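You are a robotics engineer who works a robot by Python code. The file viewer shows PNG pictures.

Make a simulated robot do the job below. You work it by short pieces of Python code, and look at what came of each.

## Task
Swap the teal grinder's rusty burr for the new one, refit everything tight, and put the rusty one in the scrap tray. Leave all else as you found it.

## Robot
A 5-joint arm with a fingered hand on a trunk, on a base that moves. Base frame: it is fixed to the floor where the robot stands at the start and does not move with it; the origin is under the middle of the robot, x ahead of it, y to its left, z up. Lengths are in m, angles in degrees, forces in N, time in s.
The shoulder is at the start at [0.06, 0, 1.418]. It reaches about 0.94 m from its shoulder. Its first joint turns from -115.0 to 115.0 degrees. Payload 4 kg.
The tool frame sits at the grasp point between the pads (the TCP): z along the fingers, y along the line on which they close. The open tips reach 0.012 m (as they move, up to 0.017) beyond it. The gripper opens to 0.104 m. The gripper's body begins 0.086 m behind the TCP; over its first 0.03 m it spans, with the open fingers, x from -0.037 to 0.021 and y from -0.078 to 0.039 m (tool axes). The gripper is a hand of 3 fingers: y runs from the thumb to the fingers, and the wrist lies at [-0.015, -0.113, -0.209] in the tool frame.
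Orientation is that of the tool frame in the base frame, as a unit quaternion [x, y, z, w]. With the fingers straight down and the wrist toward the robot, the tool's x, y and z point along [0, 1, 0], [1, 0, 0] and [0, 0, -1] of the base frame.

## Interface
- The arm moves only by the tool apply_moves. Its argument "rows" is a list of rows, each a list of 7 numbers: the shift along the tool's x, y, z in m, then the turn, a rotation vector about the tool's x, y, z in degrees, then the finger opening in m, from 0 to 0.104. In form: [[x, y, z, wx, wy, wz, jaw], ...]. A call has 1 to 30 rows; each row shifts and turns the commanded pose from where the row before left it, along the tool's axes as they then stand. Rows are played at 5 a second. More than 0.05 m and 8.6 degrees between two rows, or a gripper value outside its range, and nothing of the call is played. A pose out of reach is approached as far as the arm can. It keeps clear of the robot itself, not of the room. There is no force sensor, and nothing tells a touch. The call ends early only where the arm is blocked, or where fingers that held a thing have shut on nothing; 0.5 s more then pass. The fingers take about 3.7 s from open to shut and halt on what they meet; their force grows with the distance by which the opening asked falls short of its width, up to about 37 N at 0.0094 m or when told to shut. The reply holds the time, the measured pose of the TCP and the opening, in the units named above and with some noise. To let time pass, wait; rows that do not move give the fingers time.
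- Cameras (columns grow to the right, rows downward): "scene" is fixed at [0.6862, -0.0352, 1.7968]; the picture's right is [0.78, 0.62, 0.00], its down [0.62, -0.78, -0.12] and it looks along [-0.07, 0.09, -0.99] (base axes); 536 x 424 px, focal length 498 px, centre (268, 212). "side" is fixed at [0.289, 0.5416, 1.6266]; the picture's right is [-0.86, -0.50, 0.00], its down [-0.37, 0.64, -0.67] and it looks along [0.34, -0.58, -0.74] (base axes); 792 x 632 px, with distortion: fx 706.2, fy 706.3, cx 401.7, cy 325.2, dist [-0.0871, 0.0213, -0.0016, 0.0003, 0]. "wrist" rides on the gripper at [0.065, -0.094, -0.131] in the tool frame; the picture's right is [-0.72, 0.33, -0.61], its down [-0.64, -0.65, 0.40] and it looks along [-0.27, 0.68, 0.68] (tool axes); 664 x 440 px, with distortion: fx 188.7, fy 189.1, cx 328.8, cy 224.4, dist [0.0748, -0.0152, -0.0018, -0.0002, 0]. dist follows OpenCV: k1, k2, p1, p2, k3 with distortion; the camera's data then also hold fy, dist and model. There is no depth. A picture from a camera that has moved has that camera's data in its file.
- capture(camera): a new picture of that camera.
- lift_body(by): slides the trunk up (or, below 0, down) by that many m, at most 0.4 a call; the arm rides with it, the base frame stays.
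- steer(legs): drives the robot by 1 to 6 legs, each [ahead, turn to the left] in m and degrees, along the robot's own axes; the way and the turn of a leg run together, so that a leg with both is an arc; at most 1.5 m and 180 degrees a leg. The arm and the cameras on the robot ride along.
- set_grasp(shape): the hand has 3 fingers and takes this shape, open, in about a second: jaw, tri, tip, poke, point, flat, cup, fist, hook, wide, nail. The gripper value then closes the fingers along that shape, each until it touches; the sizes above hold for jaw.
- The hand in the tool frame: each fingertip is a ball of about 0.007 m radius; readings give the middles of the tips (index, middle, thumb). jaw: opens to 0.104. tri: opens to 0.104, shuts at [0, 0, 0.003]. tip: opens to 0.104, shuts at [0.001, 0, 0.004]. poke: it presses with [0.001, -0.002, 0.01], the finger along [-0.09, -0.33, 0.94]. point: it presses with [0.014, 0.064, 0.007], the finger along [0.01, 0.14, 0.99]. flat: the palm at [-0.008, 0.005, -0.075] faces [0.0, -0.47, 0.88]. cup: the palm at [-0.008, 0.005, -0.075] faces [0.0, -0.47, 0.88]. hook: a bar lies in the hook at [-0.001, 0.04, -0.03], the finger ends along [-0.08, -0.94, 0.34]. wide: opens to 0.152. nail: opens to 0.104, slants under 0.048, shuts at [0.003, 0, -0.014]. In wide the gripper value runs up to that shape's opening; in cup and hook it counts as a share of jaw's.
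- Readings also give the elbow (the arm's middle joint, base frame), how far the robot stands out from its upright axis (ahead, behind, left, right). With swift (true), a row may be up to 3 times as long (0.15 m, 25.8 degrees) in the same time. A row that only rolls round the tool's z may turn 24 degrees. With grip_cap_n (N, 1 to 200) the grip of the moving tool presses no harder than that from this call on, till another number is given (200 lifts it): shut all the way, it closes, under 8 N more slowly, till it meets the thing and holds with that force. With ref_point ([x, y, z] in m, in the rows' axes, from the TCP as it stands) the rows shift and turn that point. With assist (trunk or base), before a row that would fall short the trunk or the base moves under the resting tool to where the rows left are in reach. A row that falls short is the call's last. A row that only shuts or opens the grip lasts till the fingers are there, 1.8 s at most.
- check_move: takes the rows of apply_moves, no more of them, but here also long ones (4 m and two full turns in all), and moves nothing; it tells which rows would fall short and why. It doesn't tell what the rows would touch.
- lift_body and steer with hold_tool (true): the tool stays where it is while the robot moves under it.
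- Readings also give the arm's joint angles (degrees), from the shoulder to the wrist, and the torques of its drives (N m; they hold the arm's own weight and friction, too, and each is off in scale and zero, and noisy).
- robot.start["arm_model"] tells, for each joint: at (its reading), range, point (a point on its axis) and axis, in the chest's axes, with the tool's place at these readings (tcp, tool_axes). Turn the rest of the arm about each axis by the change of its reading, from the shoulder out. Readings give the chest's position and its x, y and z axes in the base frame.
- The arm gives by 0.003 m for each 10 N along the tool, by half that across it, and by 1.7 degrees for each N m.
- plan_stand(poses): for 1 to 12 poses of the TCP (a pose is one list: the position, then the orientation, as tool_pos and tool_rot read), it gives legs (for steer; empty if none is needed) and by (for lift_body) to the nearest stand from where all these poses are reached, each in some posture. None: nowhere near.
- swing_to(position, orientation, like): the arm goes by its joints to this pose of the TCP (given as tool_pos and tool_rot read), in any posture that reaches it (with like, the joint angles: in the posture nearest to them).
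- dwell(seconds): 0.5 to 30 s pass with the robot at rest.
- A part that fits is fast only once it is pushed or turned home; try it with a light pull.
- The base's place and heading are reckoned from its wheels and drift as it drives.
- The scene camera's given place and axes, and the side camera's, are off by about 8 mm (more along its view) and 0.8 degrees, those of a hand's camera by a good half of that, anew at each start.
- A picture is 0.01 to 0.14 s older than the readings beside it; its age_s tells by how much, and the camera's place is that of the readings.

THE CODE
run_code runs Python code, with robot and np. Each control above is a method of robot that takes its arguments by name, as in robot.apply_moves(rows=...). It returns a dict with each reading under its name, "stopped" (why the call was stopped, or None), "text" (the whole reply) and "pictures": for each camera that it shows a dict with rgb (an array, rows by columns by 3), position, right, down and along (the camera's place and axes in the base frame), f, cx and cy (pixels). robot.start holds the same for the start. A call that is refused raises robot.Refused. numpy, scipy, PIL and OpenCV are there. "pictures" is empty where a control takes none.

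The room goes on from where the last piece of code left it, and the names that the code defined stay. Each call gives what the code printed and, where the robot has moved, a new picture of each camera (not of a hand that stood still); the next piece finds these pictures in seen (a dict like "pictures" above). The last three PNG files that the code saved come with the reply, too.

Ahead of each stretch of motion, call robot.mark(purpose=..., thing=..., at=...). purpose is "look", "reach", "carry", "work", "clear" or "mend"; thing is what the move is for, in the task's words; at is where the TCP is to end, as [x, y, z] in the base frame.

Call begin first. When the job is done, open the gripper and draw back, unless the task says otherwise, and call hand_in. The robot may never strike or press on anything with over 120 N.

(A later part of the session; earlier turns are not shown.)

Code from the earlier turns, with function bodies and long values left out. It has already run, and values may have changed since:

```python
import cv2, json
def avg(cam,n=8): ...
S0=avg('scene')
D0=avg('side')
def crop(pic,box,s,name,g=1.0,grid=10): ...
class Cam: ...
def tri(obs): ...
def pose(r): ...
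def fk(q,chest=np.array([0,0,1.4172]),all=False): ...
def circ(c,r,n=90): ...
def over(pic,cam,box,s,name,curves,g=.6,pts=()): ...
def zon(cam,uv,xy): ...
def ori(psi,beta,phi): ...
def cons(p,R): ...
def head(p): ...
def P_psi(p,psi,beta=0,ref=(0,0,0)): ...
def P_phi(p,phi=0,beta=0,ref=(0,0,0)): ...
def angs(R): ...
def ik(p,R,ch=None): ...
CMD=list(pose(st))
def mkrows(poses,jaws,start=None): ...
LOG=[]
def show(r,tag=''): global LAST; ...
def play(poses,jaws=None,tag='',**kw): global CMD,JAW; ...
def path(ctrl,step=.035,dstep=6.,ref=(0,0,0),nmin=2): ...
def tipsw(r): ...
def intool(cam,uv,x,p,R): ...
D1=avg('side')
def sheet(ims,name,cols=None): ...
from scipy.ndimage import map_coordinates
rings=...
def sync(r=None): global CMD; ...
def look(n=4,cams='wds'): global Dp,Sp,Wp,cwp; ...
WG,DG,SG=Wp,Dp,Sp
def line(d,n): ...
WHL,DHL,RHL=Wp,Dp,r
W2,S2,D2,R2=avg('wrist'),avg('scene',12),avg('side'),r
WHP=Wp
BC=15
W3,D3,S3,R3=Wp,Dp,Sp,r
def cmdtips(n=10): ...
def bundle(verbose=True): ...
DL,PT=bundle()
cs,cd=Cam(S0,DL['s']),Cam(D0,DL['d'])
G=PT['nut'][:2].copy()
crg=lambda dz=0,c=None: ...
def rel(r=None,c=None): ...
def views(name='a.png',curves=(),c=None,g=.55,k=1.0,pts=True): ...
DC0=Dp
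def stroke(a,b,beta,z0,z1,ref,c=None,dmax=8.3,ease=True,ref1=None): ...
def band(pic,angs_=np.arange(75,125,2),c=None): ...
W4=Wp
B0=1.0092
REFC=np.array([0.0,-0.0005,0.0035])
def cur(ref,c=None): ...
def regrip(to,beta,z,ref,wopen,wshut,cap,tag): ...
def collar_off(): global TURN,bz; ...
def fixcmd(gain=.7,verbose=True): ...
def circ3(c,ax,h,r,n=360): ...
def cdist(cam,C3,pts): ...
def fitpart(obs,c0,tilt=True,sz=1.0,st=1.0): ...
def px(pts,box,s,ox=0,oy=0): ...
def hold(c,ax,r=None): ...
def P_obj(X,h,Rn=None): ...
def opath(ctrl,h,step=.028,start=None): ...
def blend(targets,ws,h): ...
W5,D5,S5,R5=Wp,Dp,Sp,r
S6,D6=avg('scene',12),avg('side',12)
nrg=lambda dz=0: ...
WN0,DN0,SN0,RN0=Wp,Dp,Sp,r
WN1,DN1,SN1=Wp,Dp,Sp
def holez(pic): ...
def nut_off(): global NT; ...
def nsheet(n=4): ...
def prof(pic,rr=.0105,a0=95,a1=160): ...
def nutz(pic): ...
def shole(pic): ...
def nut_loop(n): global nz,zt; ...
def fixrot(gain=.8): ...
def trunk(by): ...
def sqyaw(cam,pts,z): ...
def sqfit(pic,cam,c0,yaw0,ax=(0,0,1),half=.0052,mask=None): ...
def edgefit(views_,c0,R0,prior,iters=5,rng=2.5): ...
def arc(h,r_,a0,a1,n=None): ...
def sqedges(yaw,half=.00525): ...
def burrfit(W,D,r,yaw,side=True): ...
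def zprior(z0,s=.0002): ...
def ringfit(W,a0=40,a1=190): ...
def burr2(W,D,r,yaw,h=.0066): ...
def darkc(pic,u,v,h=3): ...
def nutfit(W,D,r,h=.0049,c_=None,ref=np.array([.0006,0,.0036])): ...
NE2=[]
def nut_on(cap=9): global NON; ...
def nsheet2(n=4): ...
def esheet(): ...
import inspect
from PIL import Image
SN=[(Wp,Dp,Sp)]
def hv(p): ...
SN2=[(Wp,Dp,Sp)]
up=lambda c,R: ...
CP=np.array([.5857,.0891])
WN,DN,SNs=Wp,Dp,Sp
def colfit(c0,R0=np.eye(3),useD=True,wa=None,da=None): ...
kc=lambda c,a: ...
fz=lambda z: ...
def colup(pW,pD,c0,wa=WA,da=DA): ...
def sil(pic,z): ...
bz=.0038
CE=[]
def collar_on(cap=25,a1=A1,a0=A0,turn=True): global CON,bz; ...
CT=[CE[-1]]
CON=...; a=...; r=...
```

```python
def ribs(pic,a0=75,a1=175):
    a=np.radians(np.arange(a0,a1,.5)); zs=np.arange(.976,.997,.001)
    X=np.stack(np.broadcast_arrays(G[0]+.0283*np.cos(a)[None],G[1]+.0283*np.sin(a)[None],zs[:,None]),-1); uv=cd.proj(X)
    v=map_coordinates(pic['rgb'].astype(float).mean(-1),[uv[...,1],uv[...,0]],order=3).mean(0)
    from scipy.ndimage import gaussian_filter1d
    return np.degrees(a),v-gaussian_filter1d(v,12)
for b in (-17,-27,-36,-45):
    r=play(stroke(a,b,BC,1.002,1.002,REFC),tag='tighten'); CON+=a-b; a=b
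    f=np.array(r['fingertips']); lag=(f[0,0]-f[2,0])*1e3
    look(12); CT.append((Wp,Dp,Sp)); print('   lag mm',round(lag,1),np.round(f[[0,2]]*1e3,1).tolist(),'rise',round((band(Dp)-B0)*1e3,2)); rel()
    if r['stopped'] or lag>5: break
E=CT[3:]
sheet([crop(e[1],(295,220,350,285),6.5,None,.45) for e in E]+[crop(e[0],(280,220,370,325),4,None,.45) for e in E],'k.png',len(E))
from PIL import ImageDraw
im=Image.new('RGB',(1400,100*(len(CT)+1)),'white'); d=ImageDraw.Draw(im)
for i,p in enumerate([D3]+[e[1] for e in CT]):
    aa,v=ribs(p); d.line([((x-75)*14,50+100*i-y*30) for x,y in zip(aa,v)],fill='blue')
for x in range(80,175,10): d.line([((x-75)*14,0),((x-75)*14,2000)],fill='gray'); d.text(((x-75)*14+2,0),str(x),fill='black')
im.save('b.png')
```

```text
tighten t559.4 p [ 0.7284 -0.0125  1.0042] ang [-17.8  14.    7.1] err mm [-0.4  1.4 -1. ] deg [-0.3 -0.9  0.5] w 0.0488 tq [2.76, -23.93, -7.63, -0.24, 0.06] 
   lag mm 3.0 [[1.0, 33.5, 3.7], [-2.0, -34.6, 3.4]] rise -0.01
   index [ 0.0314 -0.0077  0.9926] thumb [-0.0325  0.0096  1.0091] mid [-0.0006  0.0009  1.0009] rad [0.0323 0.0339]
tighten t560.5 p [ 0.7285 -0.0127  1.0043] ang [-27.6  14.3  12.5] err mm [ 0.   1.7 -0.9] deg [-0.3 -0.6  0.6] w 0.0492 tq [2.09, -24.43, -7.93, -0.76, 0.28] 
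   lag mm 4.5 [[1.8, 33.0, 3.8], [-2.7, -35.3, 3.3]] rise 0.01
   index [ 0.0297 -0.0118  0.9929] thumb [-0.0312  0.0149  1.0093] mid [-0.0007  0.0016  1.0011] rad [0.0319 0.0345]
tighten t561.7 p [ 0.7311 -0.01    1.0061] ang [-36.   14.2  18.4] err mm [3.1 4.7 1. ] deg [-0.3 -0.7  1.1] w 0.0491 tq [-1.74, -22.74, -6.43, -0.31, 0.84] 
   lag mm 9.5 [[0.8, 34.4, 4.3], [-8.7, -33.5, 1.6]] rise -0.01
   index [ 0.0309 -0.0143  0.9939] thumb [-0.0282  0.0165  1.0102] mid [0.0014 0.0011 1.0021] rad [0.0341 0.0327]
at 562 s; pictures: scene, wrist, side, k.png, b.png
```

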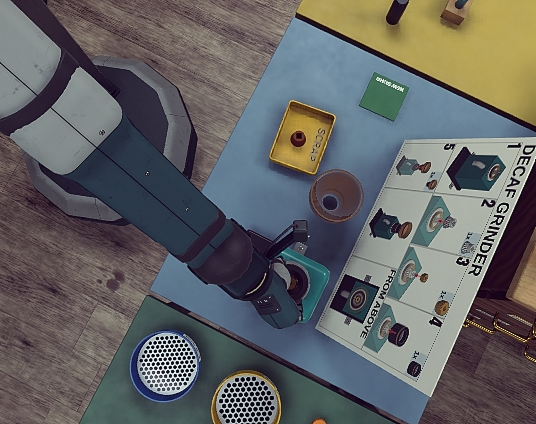

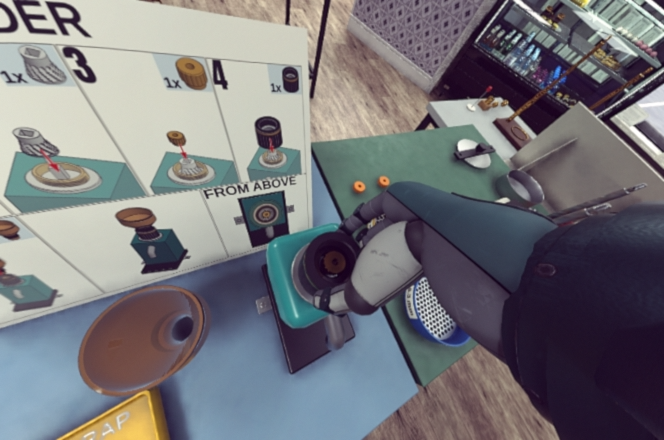

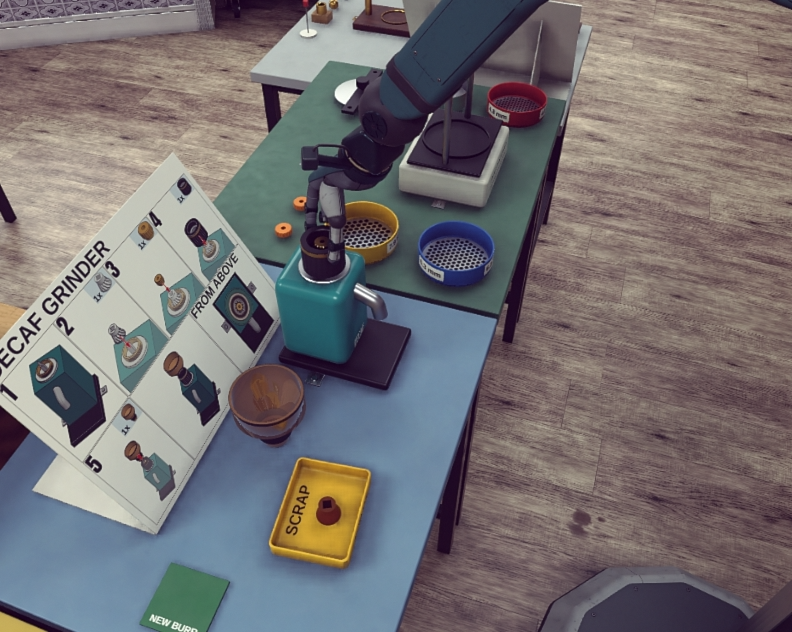

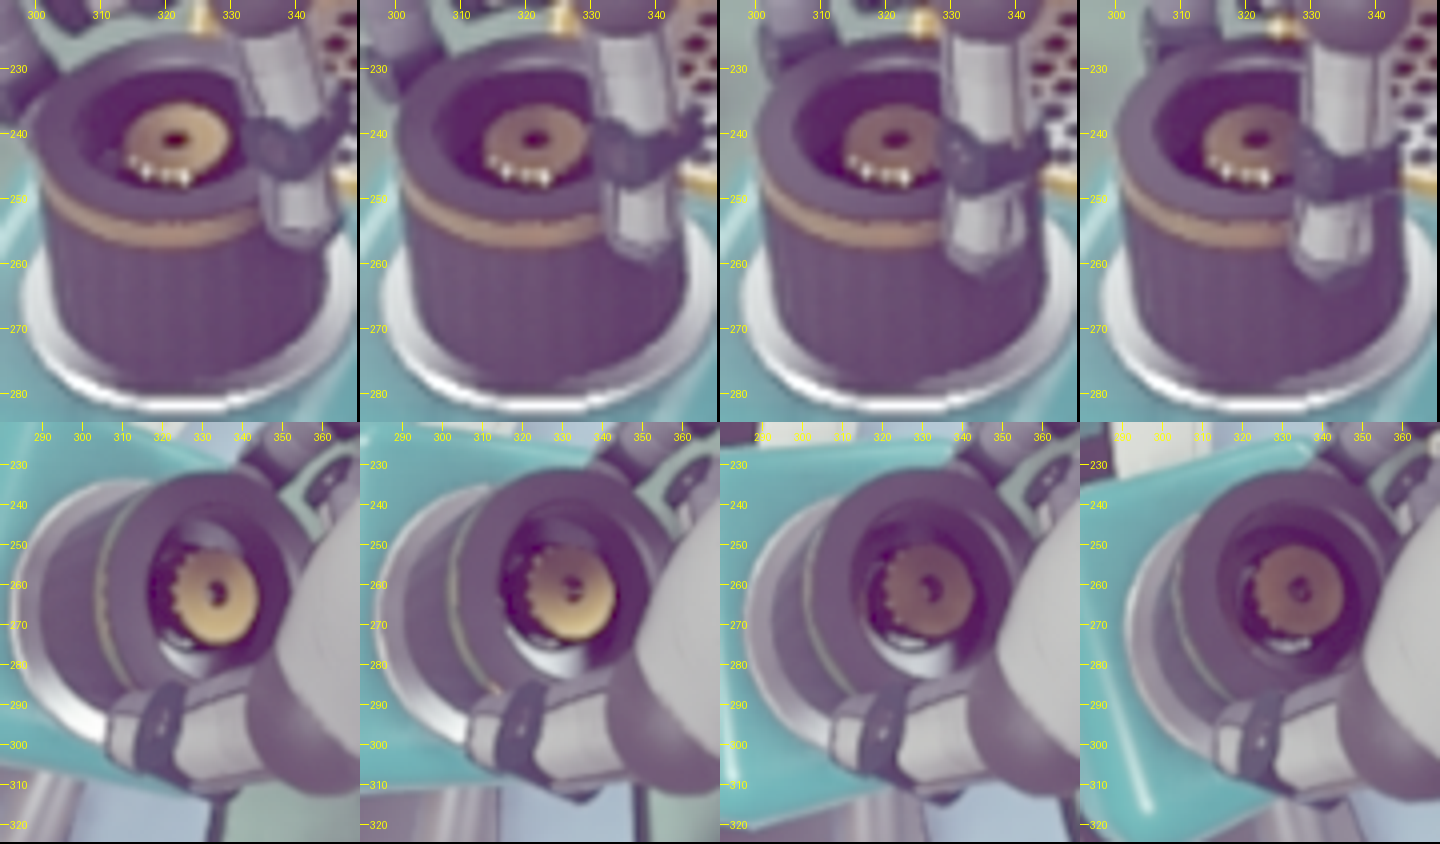

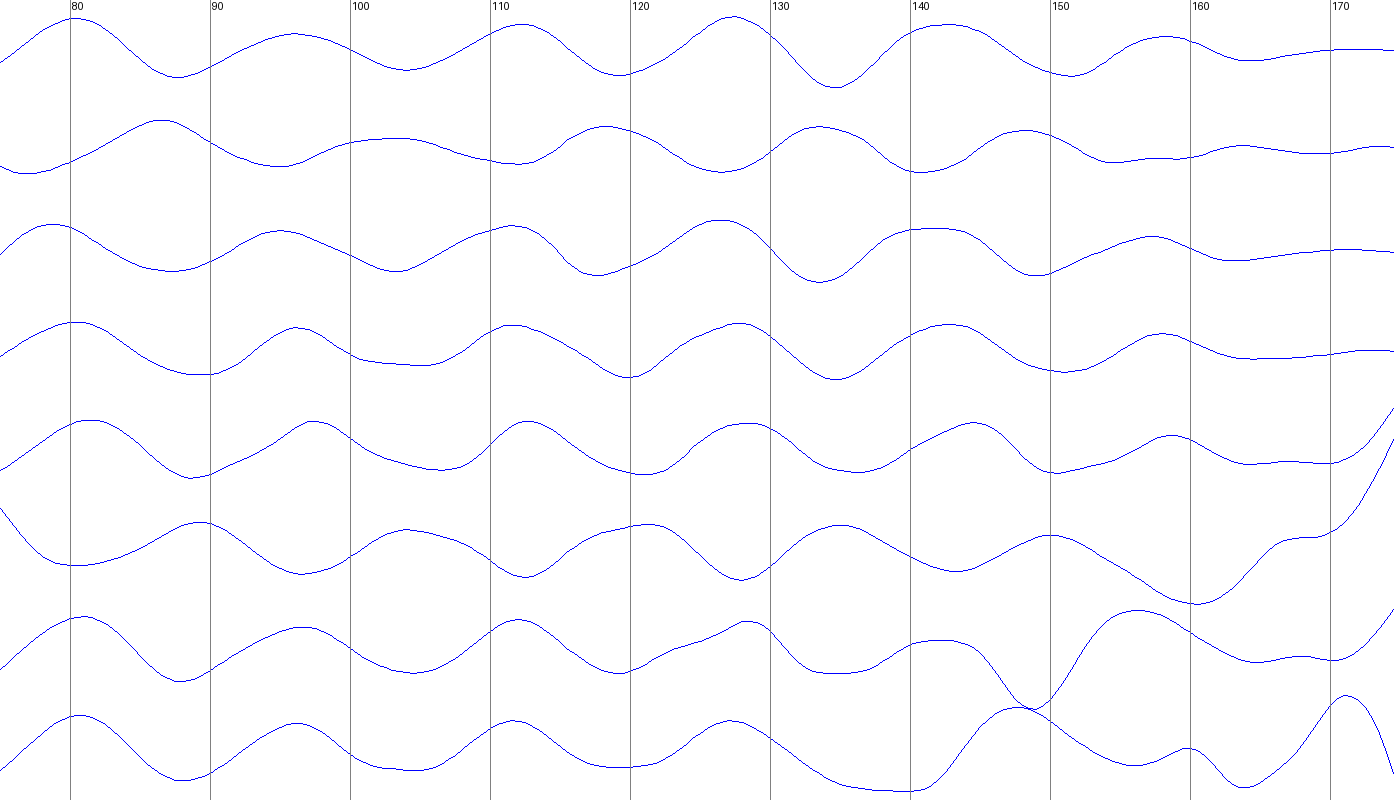

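```python
def rphase(p,a0=78,a1=132,N=23):
    aa,v=ribs(p); m=(aa>=a0)&(aa<=a1); z=(v[m]*np.hanning(m.sum())*np.exp(1j*np.radians(aa[m])*N)).sum(); return np.degrees(np.angle(z))/N%(360/N),abs(z)
for N in (22,23,24): print(N,rphase(D3,76,165,N),rphase(CT[2][1],76,165,N))
ph=[rphase(e[1])[0] for e in CE]; print(np.round(ph,1)); P=360/23
print('per stroke',[round(95-((b-a+95+P/2)%P-P/2),1) for a,b in zip(ph,ph[1:])])
print('CT',[round(rphase(e[1])[0],1) for e in CT],'orig',[round(rphase(p,78,110)[0],1) for p in (D0,D1,D3,DC0)])
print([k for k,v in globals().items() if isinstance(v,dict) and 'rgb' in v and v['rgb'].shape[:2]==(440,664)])
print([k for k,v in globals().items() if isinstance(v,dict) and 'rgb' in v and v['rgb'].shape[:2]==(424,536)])
L=[D2,DC0,CT[1][1],CT[2][1],D6,SN[0][1],SN2[0][1],DN]
for p in L: print(hv(p))
sheet([crop(p,(309,232,334,257),17.6,None,.8) for p in L],'k.png',4)
```

```text
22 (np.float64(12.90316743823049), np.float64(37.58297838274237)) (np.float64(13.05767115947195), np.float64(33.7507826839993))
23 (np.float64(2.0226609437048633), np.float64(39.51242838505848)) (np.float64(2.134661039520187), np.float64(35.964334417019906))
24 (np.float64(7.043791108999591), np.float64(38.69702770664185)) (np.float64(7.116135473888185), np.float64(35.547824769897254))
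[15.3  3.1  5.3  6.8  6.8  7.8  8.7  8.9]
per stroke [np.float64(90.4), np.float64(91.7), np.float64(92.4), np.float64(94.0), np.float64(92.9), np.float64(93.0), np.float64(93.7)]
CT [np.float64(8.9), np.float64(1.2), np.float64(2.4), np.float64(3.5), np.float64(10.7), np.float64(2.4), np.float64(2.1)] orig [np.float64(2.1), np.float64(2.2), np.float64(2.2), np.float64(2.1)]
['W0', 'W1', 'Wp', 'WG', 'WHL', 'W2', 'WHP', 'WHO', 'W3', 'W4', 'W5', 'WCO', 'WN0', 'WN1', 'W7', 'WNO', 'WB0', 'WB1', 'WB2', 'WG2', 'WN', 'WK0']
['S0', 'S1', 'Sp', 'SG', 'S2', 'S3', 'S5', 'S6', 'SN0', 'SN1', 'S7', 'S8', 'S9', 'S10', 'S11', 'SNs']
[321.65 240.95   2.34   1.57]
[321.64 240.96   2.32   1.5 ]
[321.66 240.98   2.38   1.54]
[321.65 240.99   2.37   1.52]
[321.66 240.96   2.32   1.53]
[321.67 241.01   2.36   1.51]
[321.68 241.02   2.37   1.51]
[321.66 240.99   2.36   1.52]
at 562 s; pictures: k.png
```

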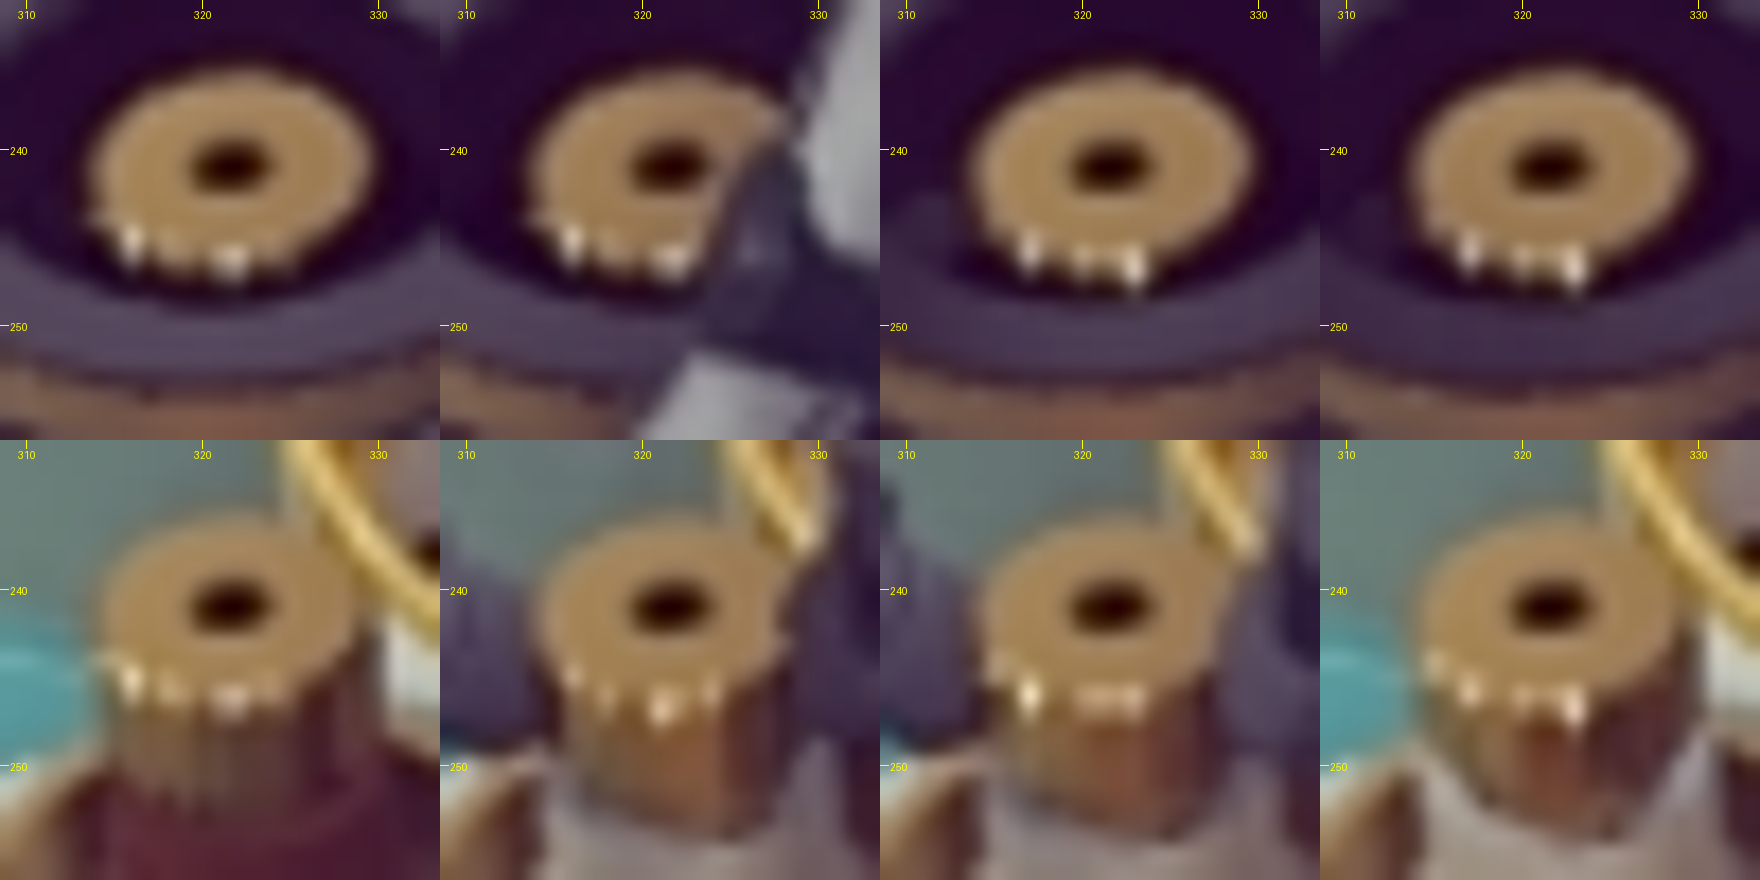

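```python
from scipy.optimize import least_squares
def reg(pa,pb,mask):
    A=cv2.GaussianBlur((pa['rgb'].astype(float)[...,:2].mean(-1)/255)**2.2,(0,0),.7); B=cv2.GaussianBlur((pb['rgb'].astype(float)[...,:2].mean(-1)/255)**2.2,(0,0),.7)
    yy,xx=np.nonzero(mask); y0,x0=yy.min()-6,xx.min()-6; Bs=B[y0:yy.max()+7,x0:xx.max()+7]
    f=lambda q:map_coordinates(Bs,[yy-y0+q[1],xx-x0+q[0]],order=3)-(q[2]*A[yy,xx]+q[3])
    return np.round(least_squares(f,[0,0,1,0],diff_step=None).x[:3],3)
yy,xx=np.mgrid[:632,:792]; rr=np.hypot((xx-321.6)/8,(yy-241)/5.4)
M={'hole':rr<.55,'far':(rr>.65)&(rr<1.4)&(yy<239)&(xx<325),'flange':(yy>278)&(yy<286)&(xx>308)&(xx<338),'sieve':(yy>240)&(yy<275)&(xx>430)&(xx<480)}
for na,a_,nb,b_ in (('D2',D2,'DC0',DC0),('D2',D2,'CT1',CT[1][1]),('D2',D2,'CT2',CT[2][1]),('DC0',DC0,'CT2',CT[2][1]),('CT1',CT[1][1],'CT2',CT[2][1]),('D6',D6,'DN',DN),('D6',D6,'SN0',SN[0][1]),('SN0',SN[0][1],'SN20',SN2[0][1]),('SN1',SN[1][1],'SN21',SN2[1][1])):
    print(na,nb,{k:reg(a_,b_,m)[1] for k,m in M.items()})
print('px per mm',(cd.proj(np.r_[G,1.009])-cd.proj(np.r_[G,1.010])))
sheet([crop(e[1],(309,232,334,257),9,None,.8) for e in NE2],'k.png',8)
sheet([crop(p,(308,238,352,282),10,None,.55) for p in (W4,W5,WN0,WN1,CT[3][0],CT[4][0],CT[5][0],CT[6][0])],'b.png',4)
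```

```text
D2 DC0 {'hole': np.float64(-0.061), 'far': np.float64(0.027), 'flange': np.float64(0.623), 'sieve': np.float64(-0.013)}
D2 CT1 {'hole': np.float64(0.013), 'far': np.float64(0.002), 'flange': np.float64(0.544), 'sieve': np.float64(-0.013)}
D2 CT2 {'hole': np.float64(0.074), 'far': np.float64(-0.025), 'flange': np.float64(0.543), 'sieve': np.float64(-0.013)}
DC0 CT2 {'hole': np.float64(0.002), 'far': np.float64(-0.112), 'flange': np.float64(0.002), 'sieve': np.float64(0.0)}
CT1 CT2 {'hole': np.float64(0.059), 'far': np.float64(-0.026), 'flange': np.float64(-0.0), 'sieve': np.float64(-0.0)}
D6 DN {'hole': np.float64(0.013), 'far': np.float64(0.029), 'flange': np.float64(-0.01), 'sieve': np.float64(-5.554)}
D6 SN0 {'hole': np.float64(0.074), 'far': np.float64(0.076), 'flange': np.float64(0.05), 'sieve': np.float64(-0.665)}
SN0 SN20 {'hole': np.float64(-0.008), 'far': np.float64(-0.05), 'flange': np.float64(0.002), 'sieve': np.float64(-0.003)}
SN1 SN21 {'hole': np.float64(-0.01), 'far': np.float64(0.044), 'flange': np.float64(0.015), 'sieve': np.float64(0.0)}
px per mm [0.0579 0.5711]
at 562 s; pictures: k.png, b.png
```

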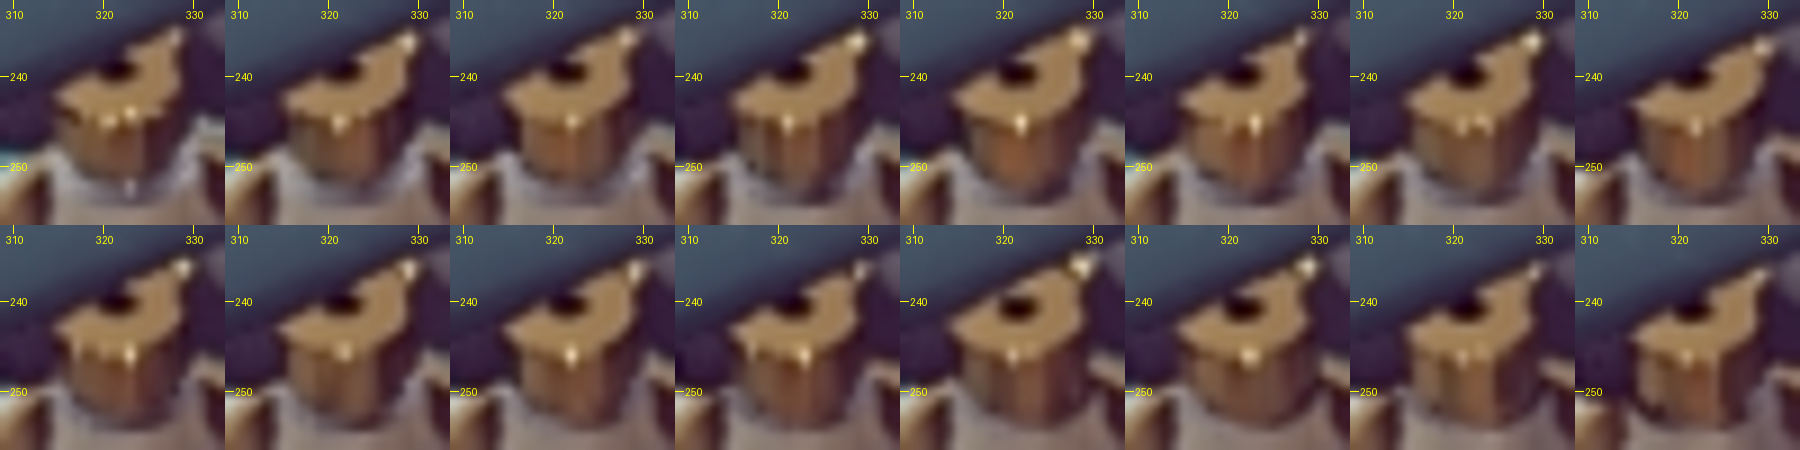

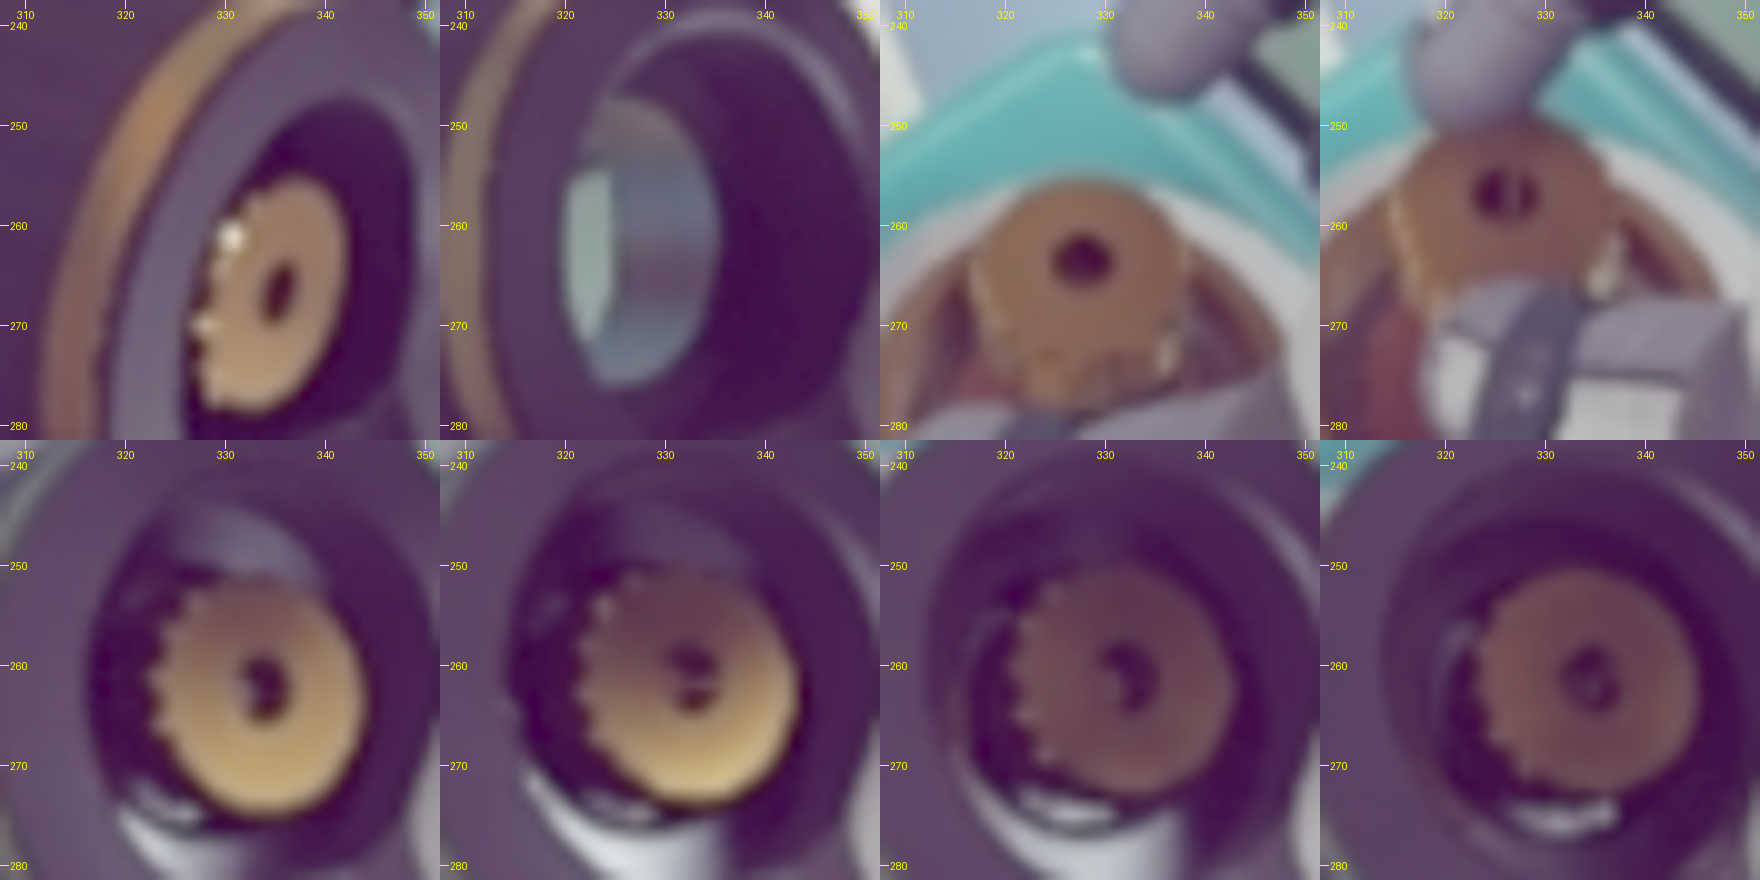

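```python
from scipy.ndimage import gaussian_filter1d
def rph(pic,cam,c,z0,z1,a0,a1,N=23):
    a=np.radians(np.arange(a0,a1,.5)); zs=np.arange(z0,z1,.001)
    X=np.stack(np.broadcast_arrays(c[0]+.0283*np.cos(a)[None],c[1]+.0283*np.sin(a)[None],zs[:,None]),-1); uv=cam.proj(X)
    v=map_coordinates(pic['rgb'].astype(float).mean(-1),[uv[...,1],uv[...,0]],order=3).mean(0); v=v-gaussian_filter1d(v,12)
    z=(v*np.hanning(len(v))*np.exp(1j*a*N)).sum(); return round(np.degrees(np.angle(z))/N%(360/N),1),round(abs(z),1)
for nm in ('D6','D7','D9','D11','DN'): print(nm,rph(globals()[nm],cd,CP,.808,.828,85,160))
t=rph(DN,cd,CP,.808,.828,85,160)[0]; print('expected at first grip',(t-10.5-33.3)%P,'seen',ph[0])
def cen(p,lo=239,hi=244):
    g=(p['rgb'].astype(float)[...,:2].mean(-1)); sub=g[238:245,318:326]; bg=np.median(np.r_[g[237:239,318:325].ravel(),g[243:245,318:324].ravel()]); w=np.clip(bg*.93-sub,0,None); Y,X=np.mgrid[238:245,318:326]
    return round((w*Y).sum()/w.sum(),3)
print('old',[cen(p) for p in (D2,DC0,D6)],'new',[cen(p) for p in (CT[1][1],CT[2][1],DN,SN[3][1])],'gripped',[cen(p) for p in (SN[0][1],SN[1][1],SN2[0][1],SN2[1][1],SN2[2][1])])
for p in (D2,CT[2][1],D6,DN): print(p['rgb'][238:245,318:326,0]); print()
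```

```text
D6 (np.float64(11.1), np.float64(26.2))
D7 (np.float64(15.4), np.float64(8.7))
D9 (np.float64(15.1), np.float64(7.3))
D11 (np.float64(15.2), np.float64(12.5))
DN (np.float64(15.5), np.float64(9.1))
expected at first grip 3.00434782608696 seen 15.25344050058252
old [np.float64(240.943), np.float64(241.354), np.float64(240.955)] new [np.float64(240.972), np.float64(240.999), np.float64(240.98), np.float64(240.982)] gripped [np.float64(241.005), np.float64(241.006), np.float64(241.01), np.float64(241.01), np.float64(241.06)]
[[150 150 148 146 146 145 145 144]
 [148 147 139 125 120 127 143 143]
 [147 136  94  60  51  69 120 142]
 [146 118  52  26  22  41  96 140]
 [146 130  75  53  53  81 130 142]
 [146 146 142 142 141 141 143 141]
 [145 144 143 142 141 141 141 140]]

[[145 146 146 145 144 143 144 143]
 [143 144 137 125 123 127 142 141]
 [142 132  92  61  55  69 119 140]
 [140 114  50  23  22  40  93 139]
 [140 124  71  50  51  78 118 140]
 [137 139 135 136 136 138 140 139]
 [134 136 137 137 137 137 138 139]]

[[146 148 148 148 148 147 146 142]
 [149 150 142 129 124 131 146 145]
 [151 139  96  62  52  70 122 145]
 [150 121  54  27  22  41  97 143]
 [149 132  76  54  55  84 132 145]
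 [149 149 145 145 145 144 145 143]
 [147 147 147 146 145 145 144 142]]

[[146 148 149 149 148 147 144 142]
 [150 150 142 130 126 130 146 144]
 [151 139  96  63  56  70 122 145]
 [150 121  53  23  21  40  96 144]
 [149 132  76  53  54  81 122 144]
 [149 148 146 145 146 145 145 143]
 [147 146 147 147 147 145 143 142]]
at 562 s; pictures: none, as the robot has not moved
```

```python
print(type(rings))
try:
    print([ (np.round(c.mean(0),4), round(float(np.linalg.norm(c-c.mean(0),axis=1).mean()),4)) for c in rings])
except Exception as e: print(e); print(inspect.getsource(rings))
hr=lambda c,z:[circ([*c,z],.048),circ([*c,z-.0985],.019)]
views('a.png',hr([.704,.165],.899),c=[.704,.165,.86],k=1.4,pts=False)
for z in (.896,.899):
  for v in ((Wp,cwp,[arc(0,.048,0,355)]),(Dp,cd,[arc(0,.048,200,400)]),(Sp,cs,[arc(0,.048,0,355)])):
    print(z,edgefit([v],np.array([.704,.165,z]),np.eye(3),fz(z),rng=3)[::2])
print('orig',edgefit([(D0,cd,[arc(0,.048,200,400)]),(S0,cs,[arc(0,.048,0,355)])],np.array([*G,1.0965]),np.eye(3),up,rng=3)[::2])
print('now',edgefit([(Dp,cd,[arc(0,.048,200,400)]),(Sp,cs,[arc(0,.048,0,355)])],np.array([.704,.165,.897]),np.eye(3),up,rng=3)[::2])
sheet([crop(p,(230,180,430,360),3,None,.6) for p in (WG,WHL,WHP)]+[crop(p,(260,130,400,290),4,None,.6) for p in (D0,DG,DHL)],'k.png',3)
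```

```text
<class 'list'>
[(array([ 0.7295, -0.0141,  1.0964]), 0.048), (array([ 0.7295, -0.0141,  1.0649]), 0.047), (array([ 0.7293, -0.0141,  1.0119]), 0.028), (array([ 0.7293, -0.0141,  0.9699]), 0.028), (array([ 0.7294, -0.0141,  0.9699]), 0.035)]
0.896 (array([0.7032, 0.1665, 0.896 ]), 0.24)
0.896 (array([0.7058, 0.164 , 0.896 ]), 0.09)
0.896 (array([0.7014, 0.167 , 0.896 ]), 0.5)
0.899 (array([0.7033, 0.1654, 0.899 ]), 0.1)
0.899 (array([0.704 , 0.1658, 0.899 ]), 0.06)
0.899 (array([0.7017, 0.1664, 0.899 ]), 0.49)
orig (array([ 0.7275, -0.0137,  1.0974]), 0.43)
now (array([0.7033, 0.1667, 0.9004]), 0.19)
at 562 s; pictures: a.png, k.png
```

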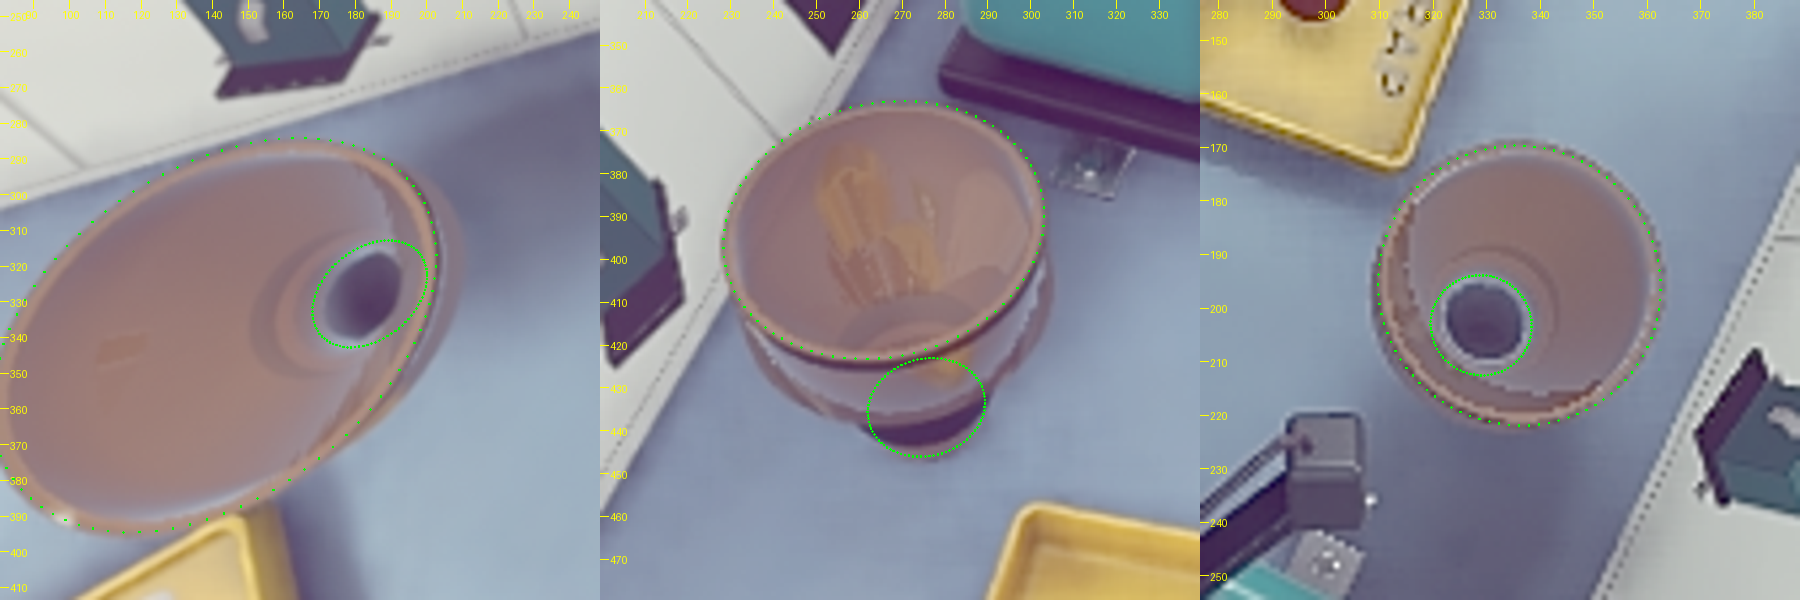

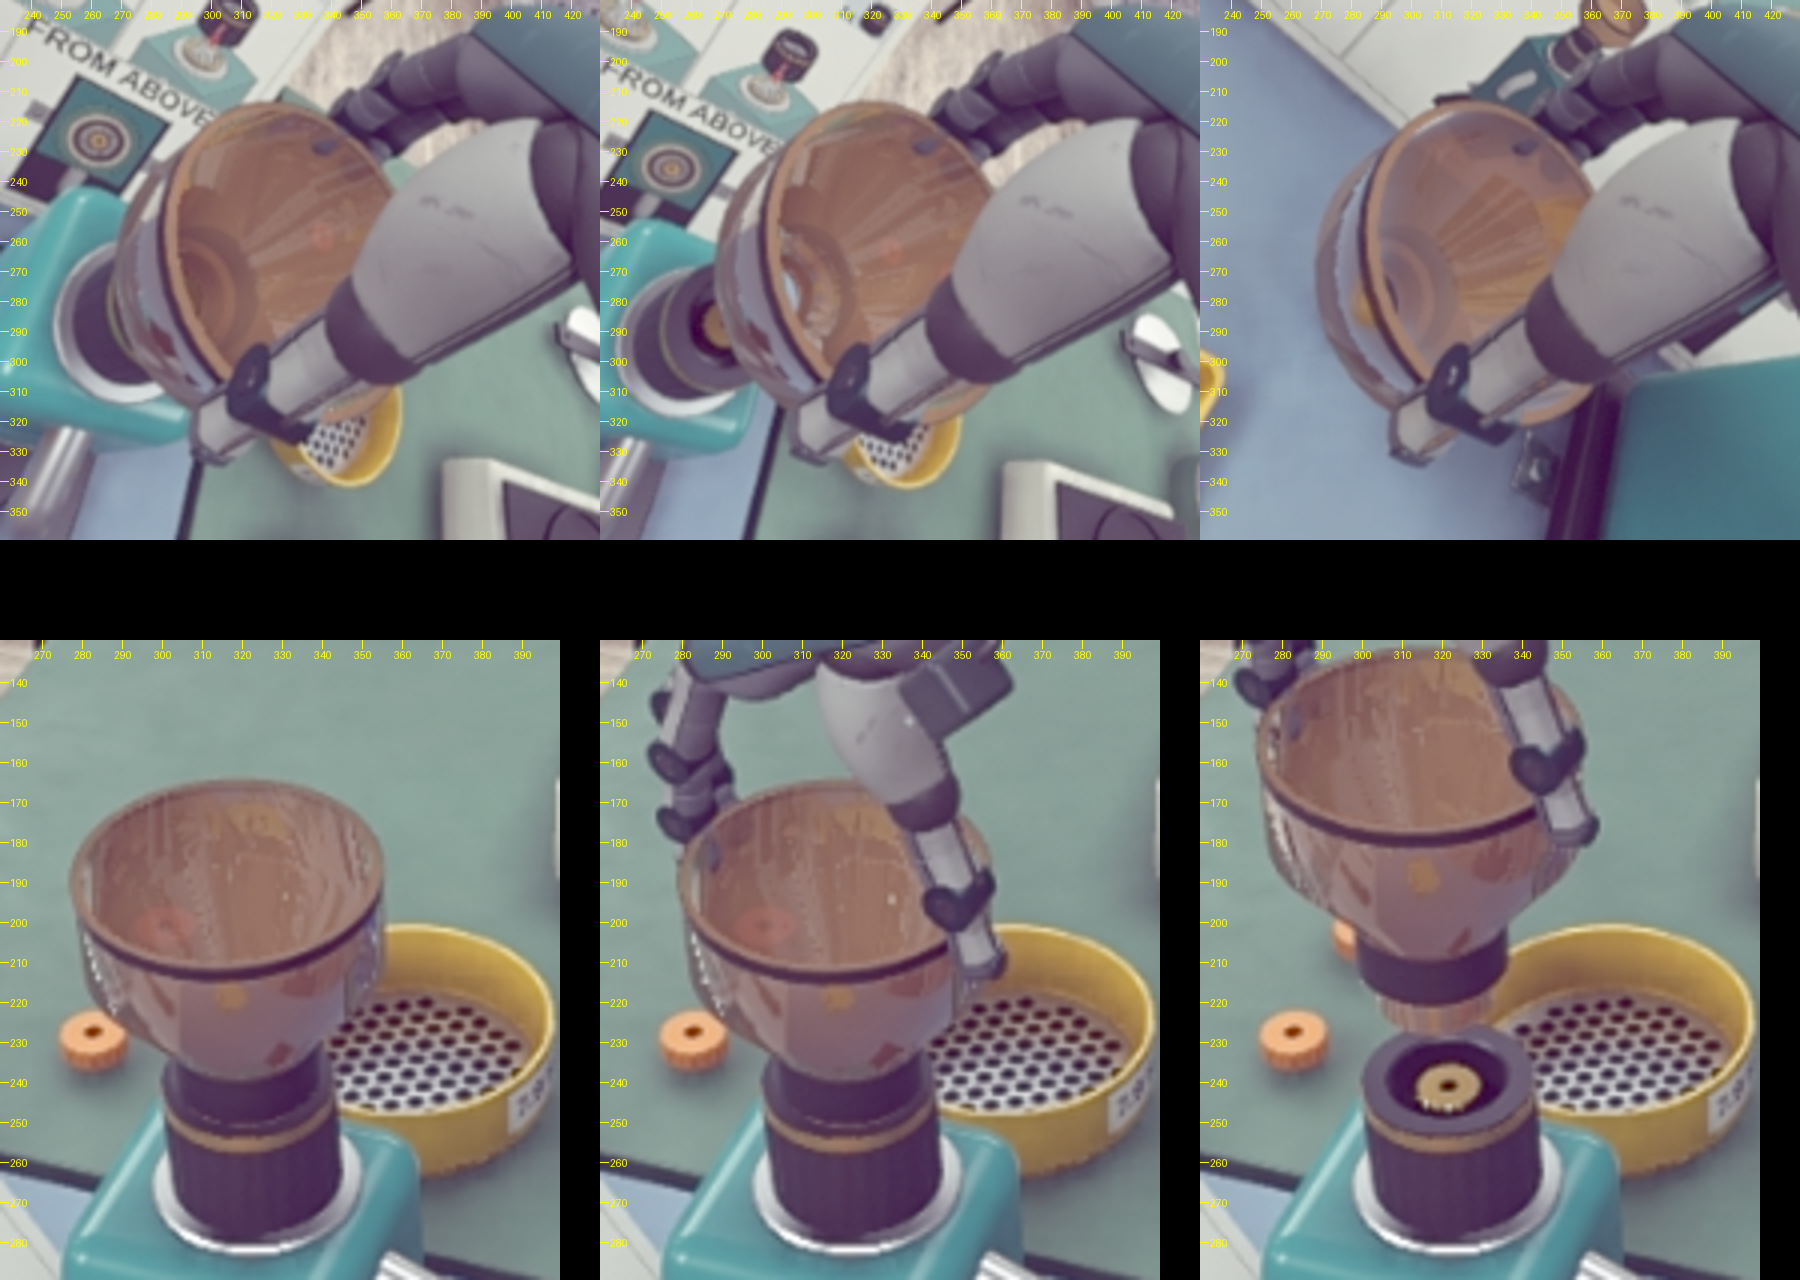

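```python
HP=np.array([.7036,.1657]); HT=.8995
HA=[arc(0,.048,-45,60)]
for pic,dp,z,c0 in ((WG,DG,1.0970,G),(WHL,DHL,1.1455,G)):
    cw_=Cam(pic,DL['w']); c,Rh,e=edgefit([(pic,cw_,HA),(dp,cd,[arc(0,.048,310,350),arc(0,.048,10,45)])],np.array([*c0,z]),np.eye(3),up,rng=3)
    p,R=pose(pic['r']); print(c,e,'in tool',R.T@(c-p))
print([(t,c[0]) for t,r,c in LOG[2:9]])
print(tri([(cd,(157,532)),(cs,(405,141))])); print(tri([(cd,(184,186)),(cs,(440,359))])); print(tri([(cd,(238,306)),(cs,(357,299))])); print(tri([(cd,(105,282)),(cs,(468,248))]))
```

```text
Traceback (most recent call last):
  File "code99", line 5, in <module>
    p,R=pose(pic['r']); print(c,e,'in tool',R.T@(c-p))
        ~~~~^^^^^^^^^^
  File "code5", line 38, in pose
    def pose(r): return np.array(r['tool_pos']),Rot.from_quat(r['tool_rot']).as_matrix()
                                 ~^^^^^^^^^^^^
KeyError: 'tool_pos'
at 562 s; pictures: none, as the robot has not moved
```

```python
for pic,dp,z,k in ((WG,DG,1.0970,3),(WHL,DHL,1.1455,5)):
    cw_=Cam(pic,DL['w']); c,Rh,e=edgefit([(pic,cw_,HA),(dp,cd,[arc(0,.048,310,350),arc(0,.048,10,45)])],np.array([*G,z]),np.eye(3),up,rng=3)
    p,R=pose(LOG[k][1]); print(c,e,'in tool',R.T@(c-p))
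print([(t,c[0]) for t,r,c in LOG[2:9]])
print(tri([(cd,(157,532)),(cs,(405,141))])); print(tri([(cd,(184,186)),(cs,(440,359))])); print(tri([(cd,(238,306)),(cs,(357,299))])); print(tri([(cd,(105,282)),(cs,(468,248))]))
```

```text
[ 0.7268 -0.0138  1.0975] 0.35 in tool [ 0.0007 -0.0007 -0.0045]
[ 0.7273 -0.0138  1.1475] 0.31 in tool [-0.0002 -0.0018 -0.0055]
[('down', array([ 0.729 , -0.0131,  1.092 ])), ('grip', array([ 0.729 , -0.0131,  1.092 ])), ('pull', array([ 0.73  , -0.0131,  1.099 ])), ('lift', array([ 0.73  , -0.0131,  1.141 ])), ('carry hopper', array([0.705, 0.165, 0.895])), ('touch', array([0.705, 0.165, 0.892])), ('open', array([0.705, 0.165, 0.892]))]
(array([0.7462, 0.3622, 0.8029]), [array([-1.1, -0. ]), array([-0.7,  0. ])])
(array([0.9504, 0.0255, 1.0465]), [array([-14. ,  -2.8]), array([-13.7,  -1.2])])
(array([0.8515, 0.0438, 0.8712]), [array([0.6, 0. ]), array([0.5, 0. ])])
(array([0.9092, 0.1987, 1.0251]), [array([-1.9, -0.3]), array([-1.5,  0.1])])
at 562 s; pictures: none, as the robot has not moved
```

```python
REFH=np.array([-.0005,.002,-.005])
robot.mark(purpose="clear",thing="grinder's collar",at=[float(G[0]),float(G[1]),1.005])
r=play([CMD],.072,'open'); fixrot(); fixcmd()
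robot.mark(purpose="reach",thing="grinder's hopper",at=[float(HP[0]-.002),float(HP[1]),HT-.005])
ps=path([[*G,1.045,11,14],[.727,.0,1.075,6,8],[.708,.14,1.06,1,1],[*HP,.99,0,0],[*HP,HT+.028,0,0]],step=.035,ref=REFH)
print(np.round([p[0] for p in ps],3))
jw=np.clip(np.linspace(.072,.13,len(ps)),.072,.104)
print(robot.check_move(rows=mkrows(ps,jw))['text'])
r=play(ps,jw,'to hopper')
assert not r['stopped']
r=robot.set_grasp(shape='wide'); JAW=.152; show(r,'wide'); fixrot()
look(6)
print(edgefit([(Wp,cwp,HA),(Dp,cd,[arc(0,.048,310,350),arc(0,.048,10,45)])],np.array([*HP,HT]),np.eye(3),up,rng=3)[::2])
views('a.png',hr(HP,HT),c=[*HP,.88],k=1.4)
print('collar',rphase(Dp),round((band(Dp)-B0)*1e3,2),hv(Dp)); DCF=Dp; SCF=Sp
views('b.png',[],c=[*G,1.0],k=.8,pts=False)
```

```text
open t562.9 p [ 0.7281 -0.0151  1.0054] ang [-37.3  15.   18.3] err mm [ 0.1 -0.4  0.3] deg [-0.  -0.1 -0.1] w 0.0748 tq [0.58, -21.8, -6.59, -0.36, -0.15] 
   cmd drift mm [ 0.4 -0.2  0.5]
[[ 0.728 -0.014  1.012]
 [ 0.727 -0.012  1.024]
 [ 0.726 -0.009  1.039]
 [ 0.725 -0.006  1.052]
 [ 0.725  0.002  1.061]
 [ 0.722  0.019  1.065]
 [ 0.719  0.044  1.065]
 [ 0.715  0.074  1.062]
 [ 0.71   0.106  1.056]
 [ 0.706  0.137  1.042]
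 [ 0.703  0.155  1.014]
 [ 0.702  0.162  0.981]
 [ 0.702  0.165  0.952]
 [ 0.702  0.166  0.932]
 [ 0.702  0.166  0.922]]
every row is in reach
fingertips at the last pose, as now bent (base frame): [[0.745, 0.176, 0.918], [0.7, 0.156, 0.97], [0.659, 0.155, 0.919]]
to hopper t566.3 p [0.7024 0.1628 0.9196] ang [13.2  0.2 -0.1] err mm [ 0.9 -2.9 -2.9] deg [-0.2  0.1  0.1] w 0.0934 tq [0.69, -22.08, -5.8, -0.58, -0.09] 
wide t567.2 p [0.7022 0.1626 0.9199] ang [13.1  0.2 -0.1] err mm [ 0.7 -3.1 -2.6] deg [-0.2  0.1 -0.1] w 0.1509 tq [0.49, -21.98, -5.78, -0.6, -0.13] 
(array([0.7046, 0.1661, 0.8976]), 0.17)
collar (np.float64(3.227760853315219), np.float64(15.353164806574846)) 13.3 [321.45 241.     2.04   1.62]
at 567 s; pictures: scene, wrist, side, a.png, b.png
```

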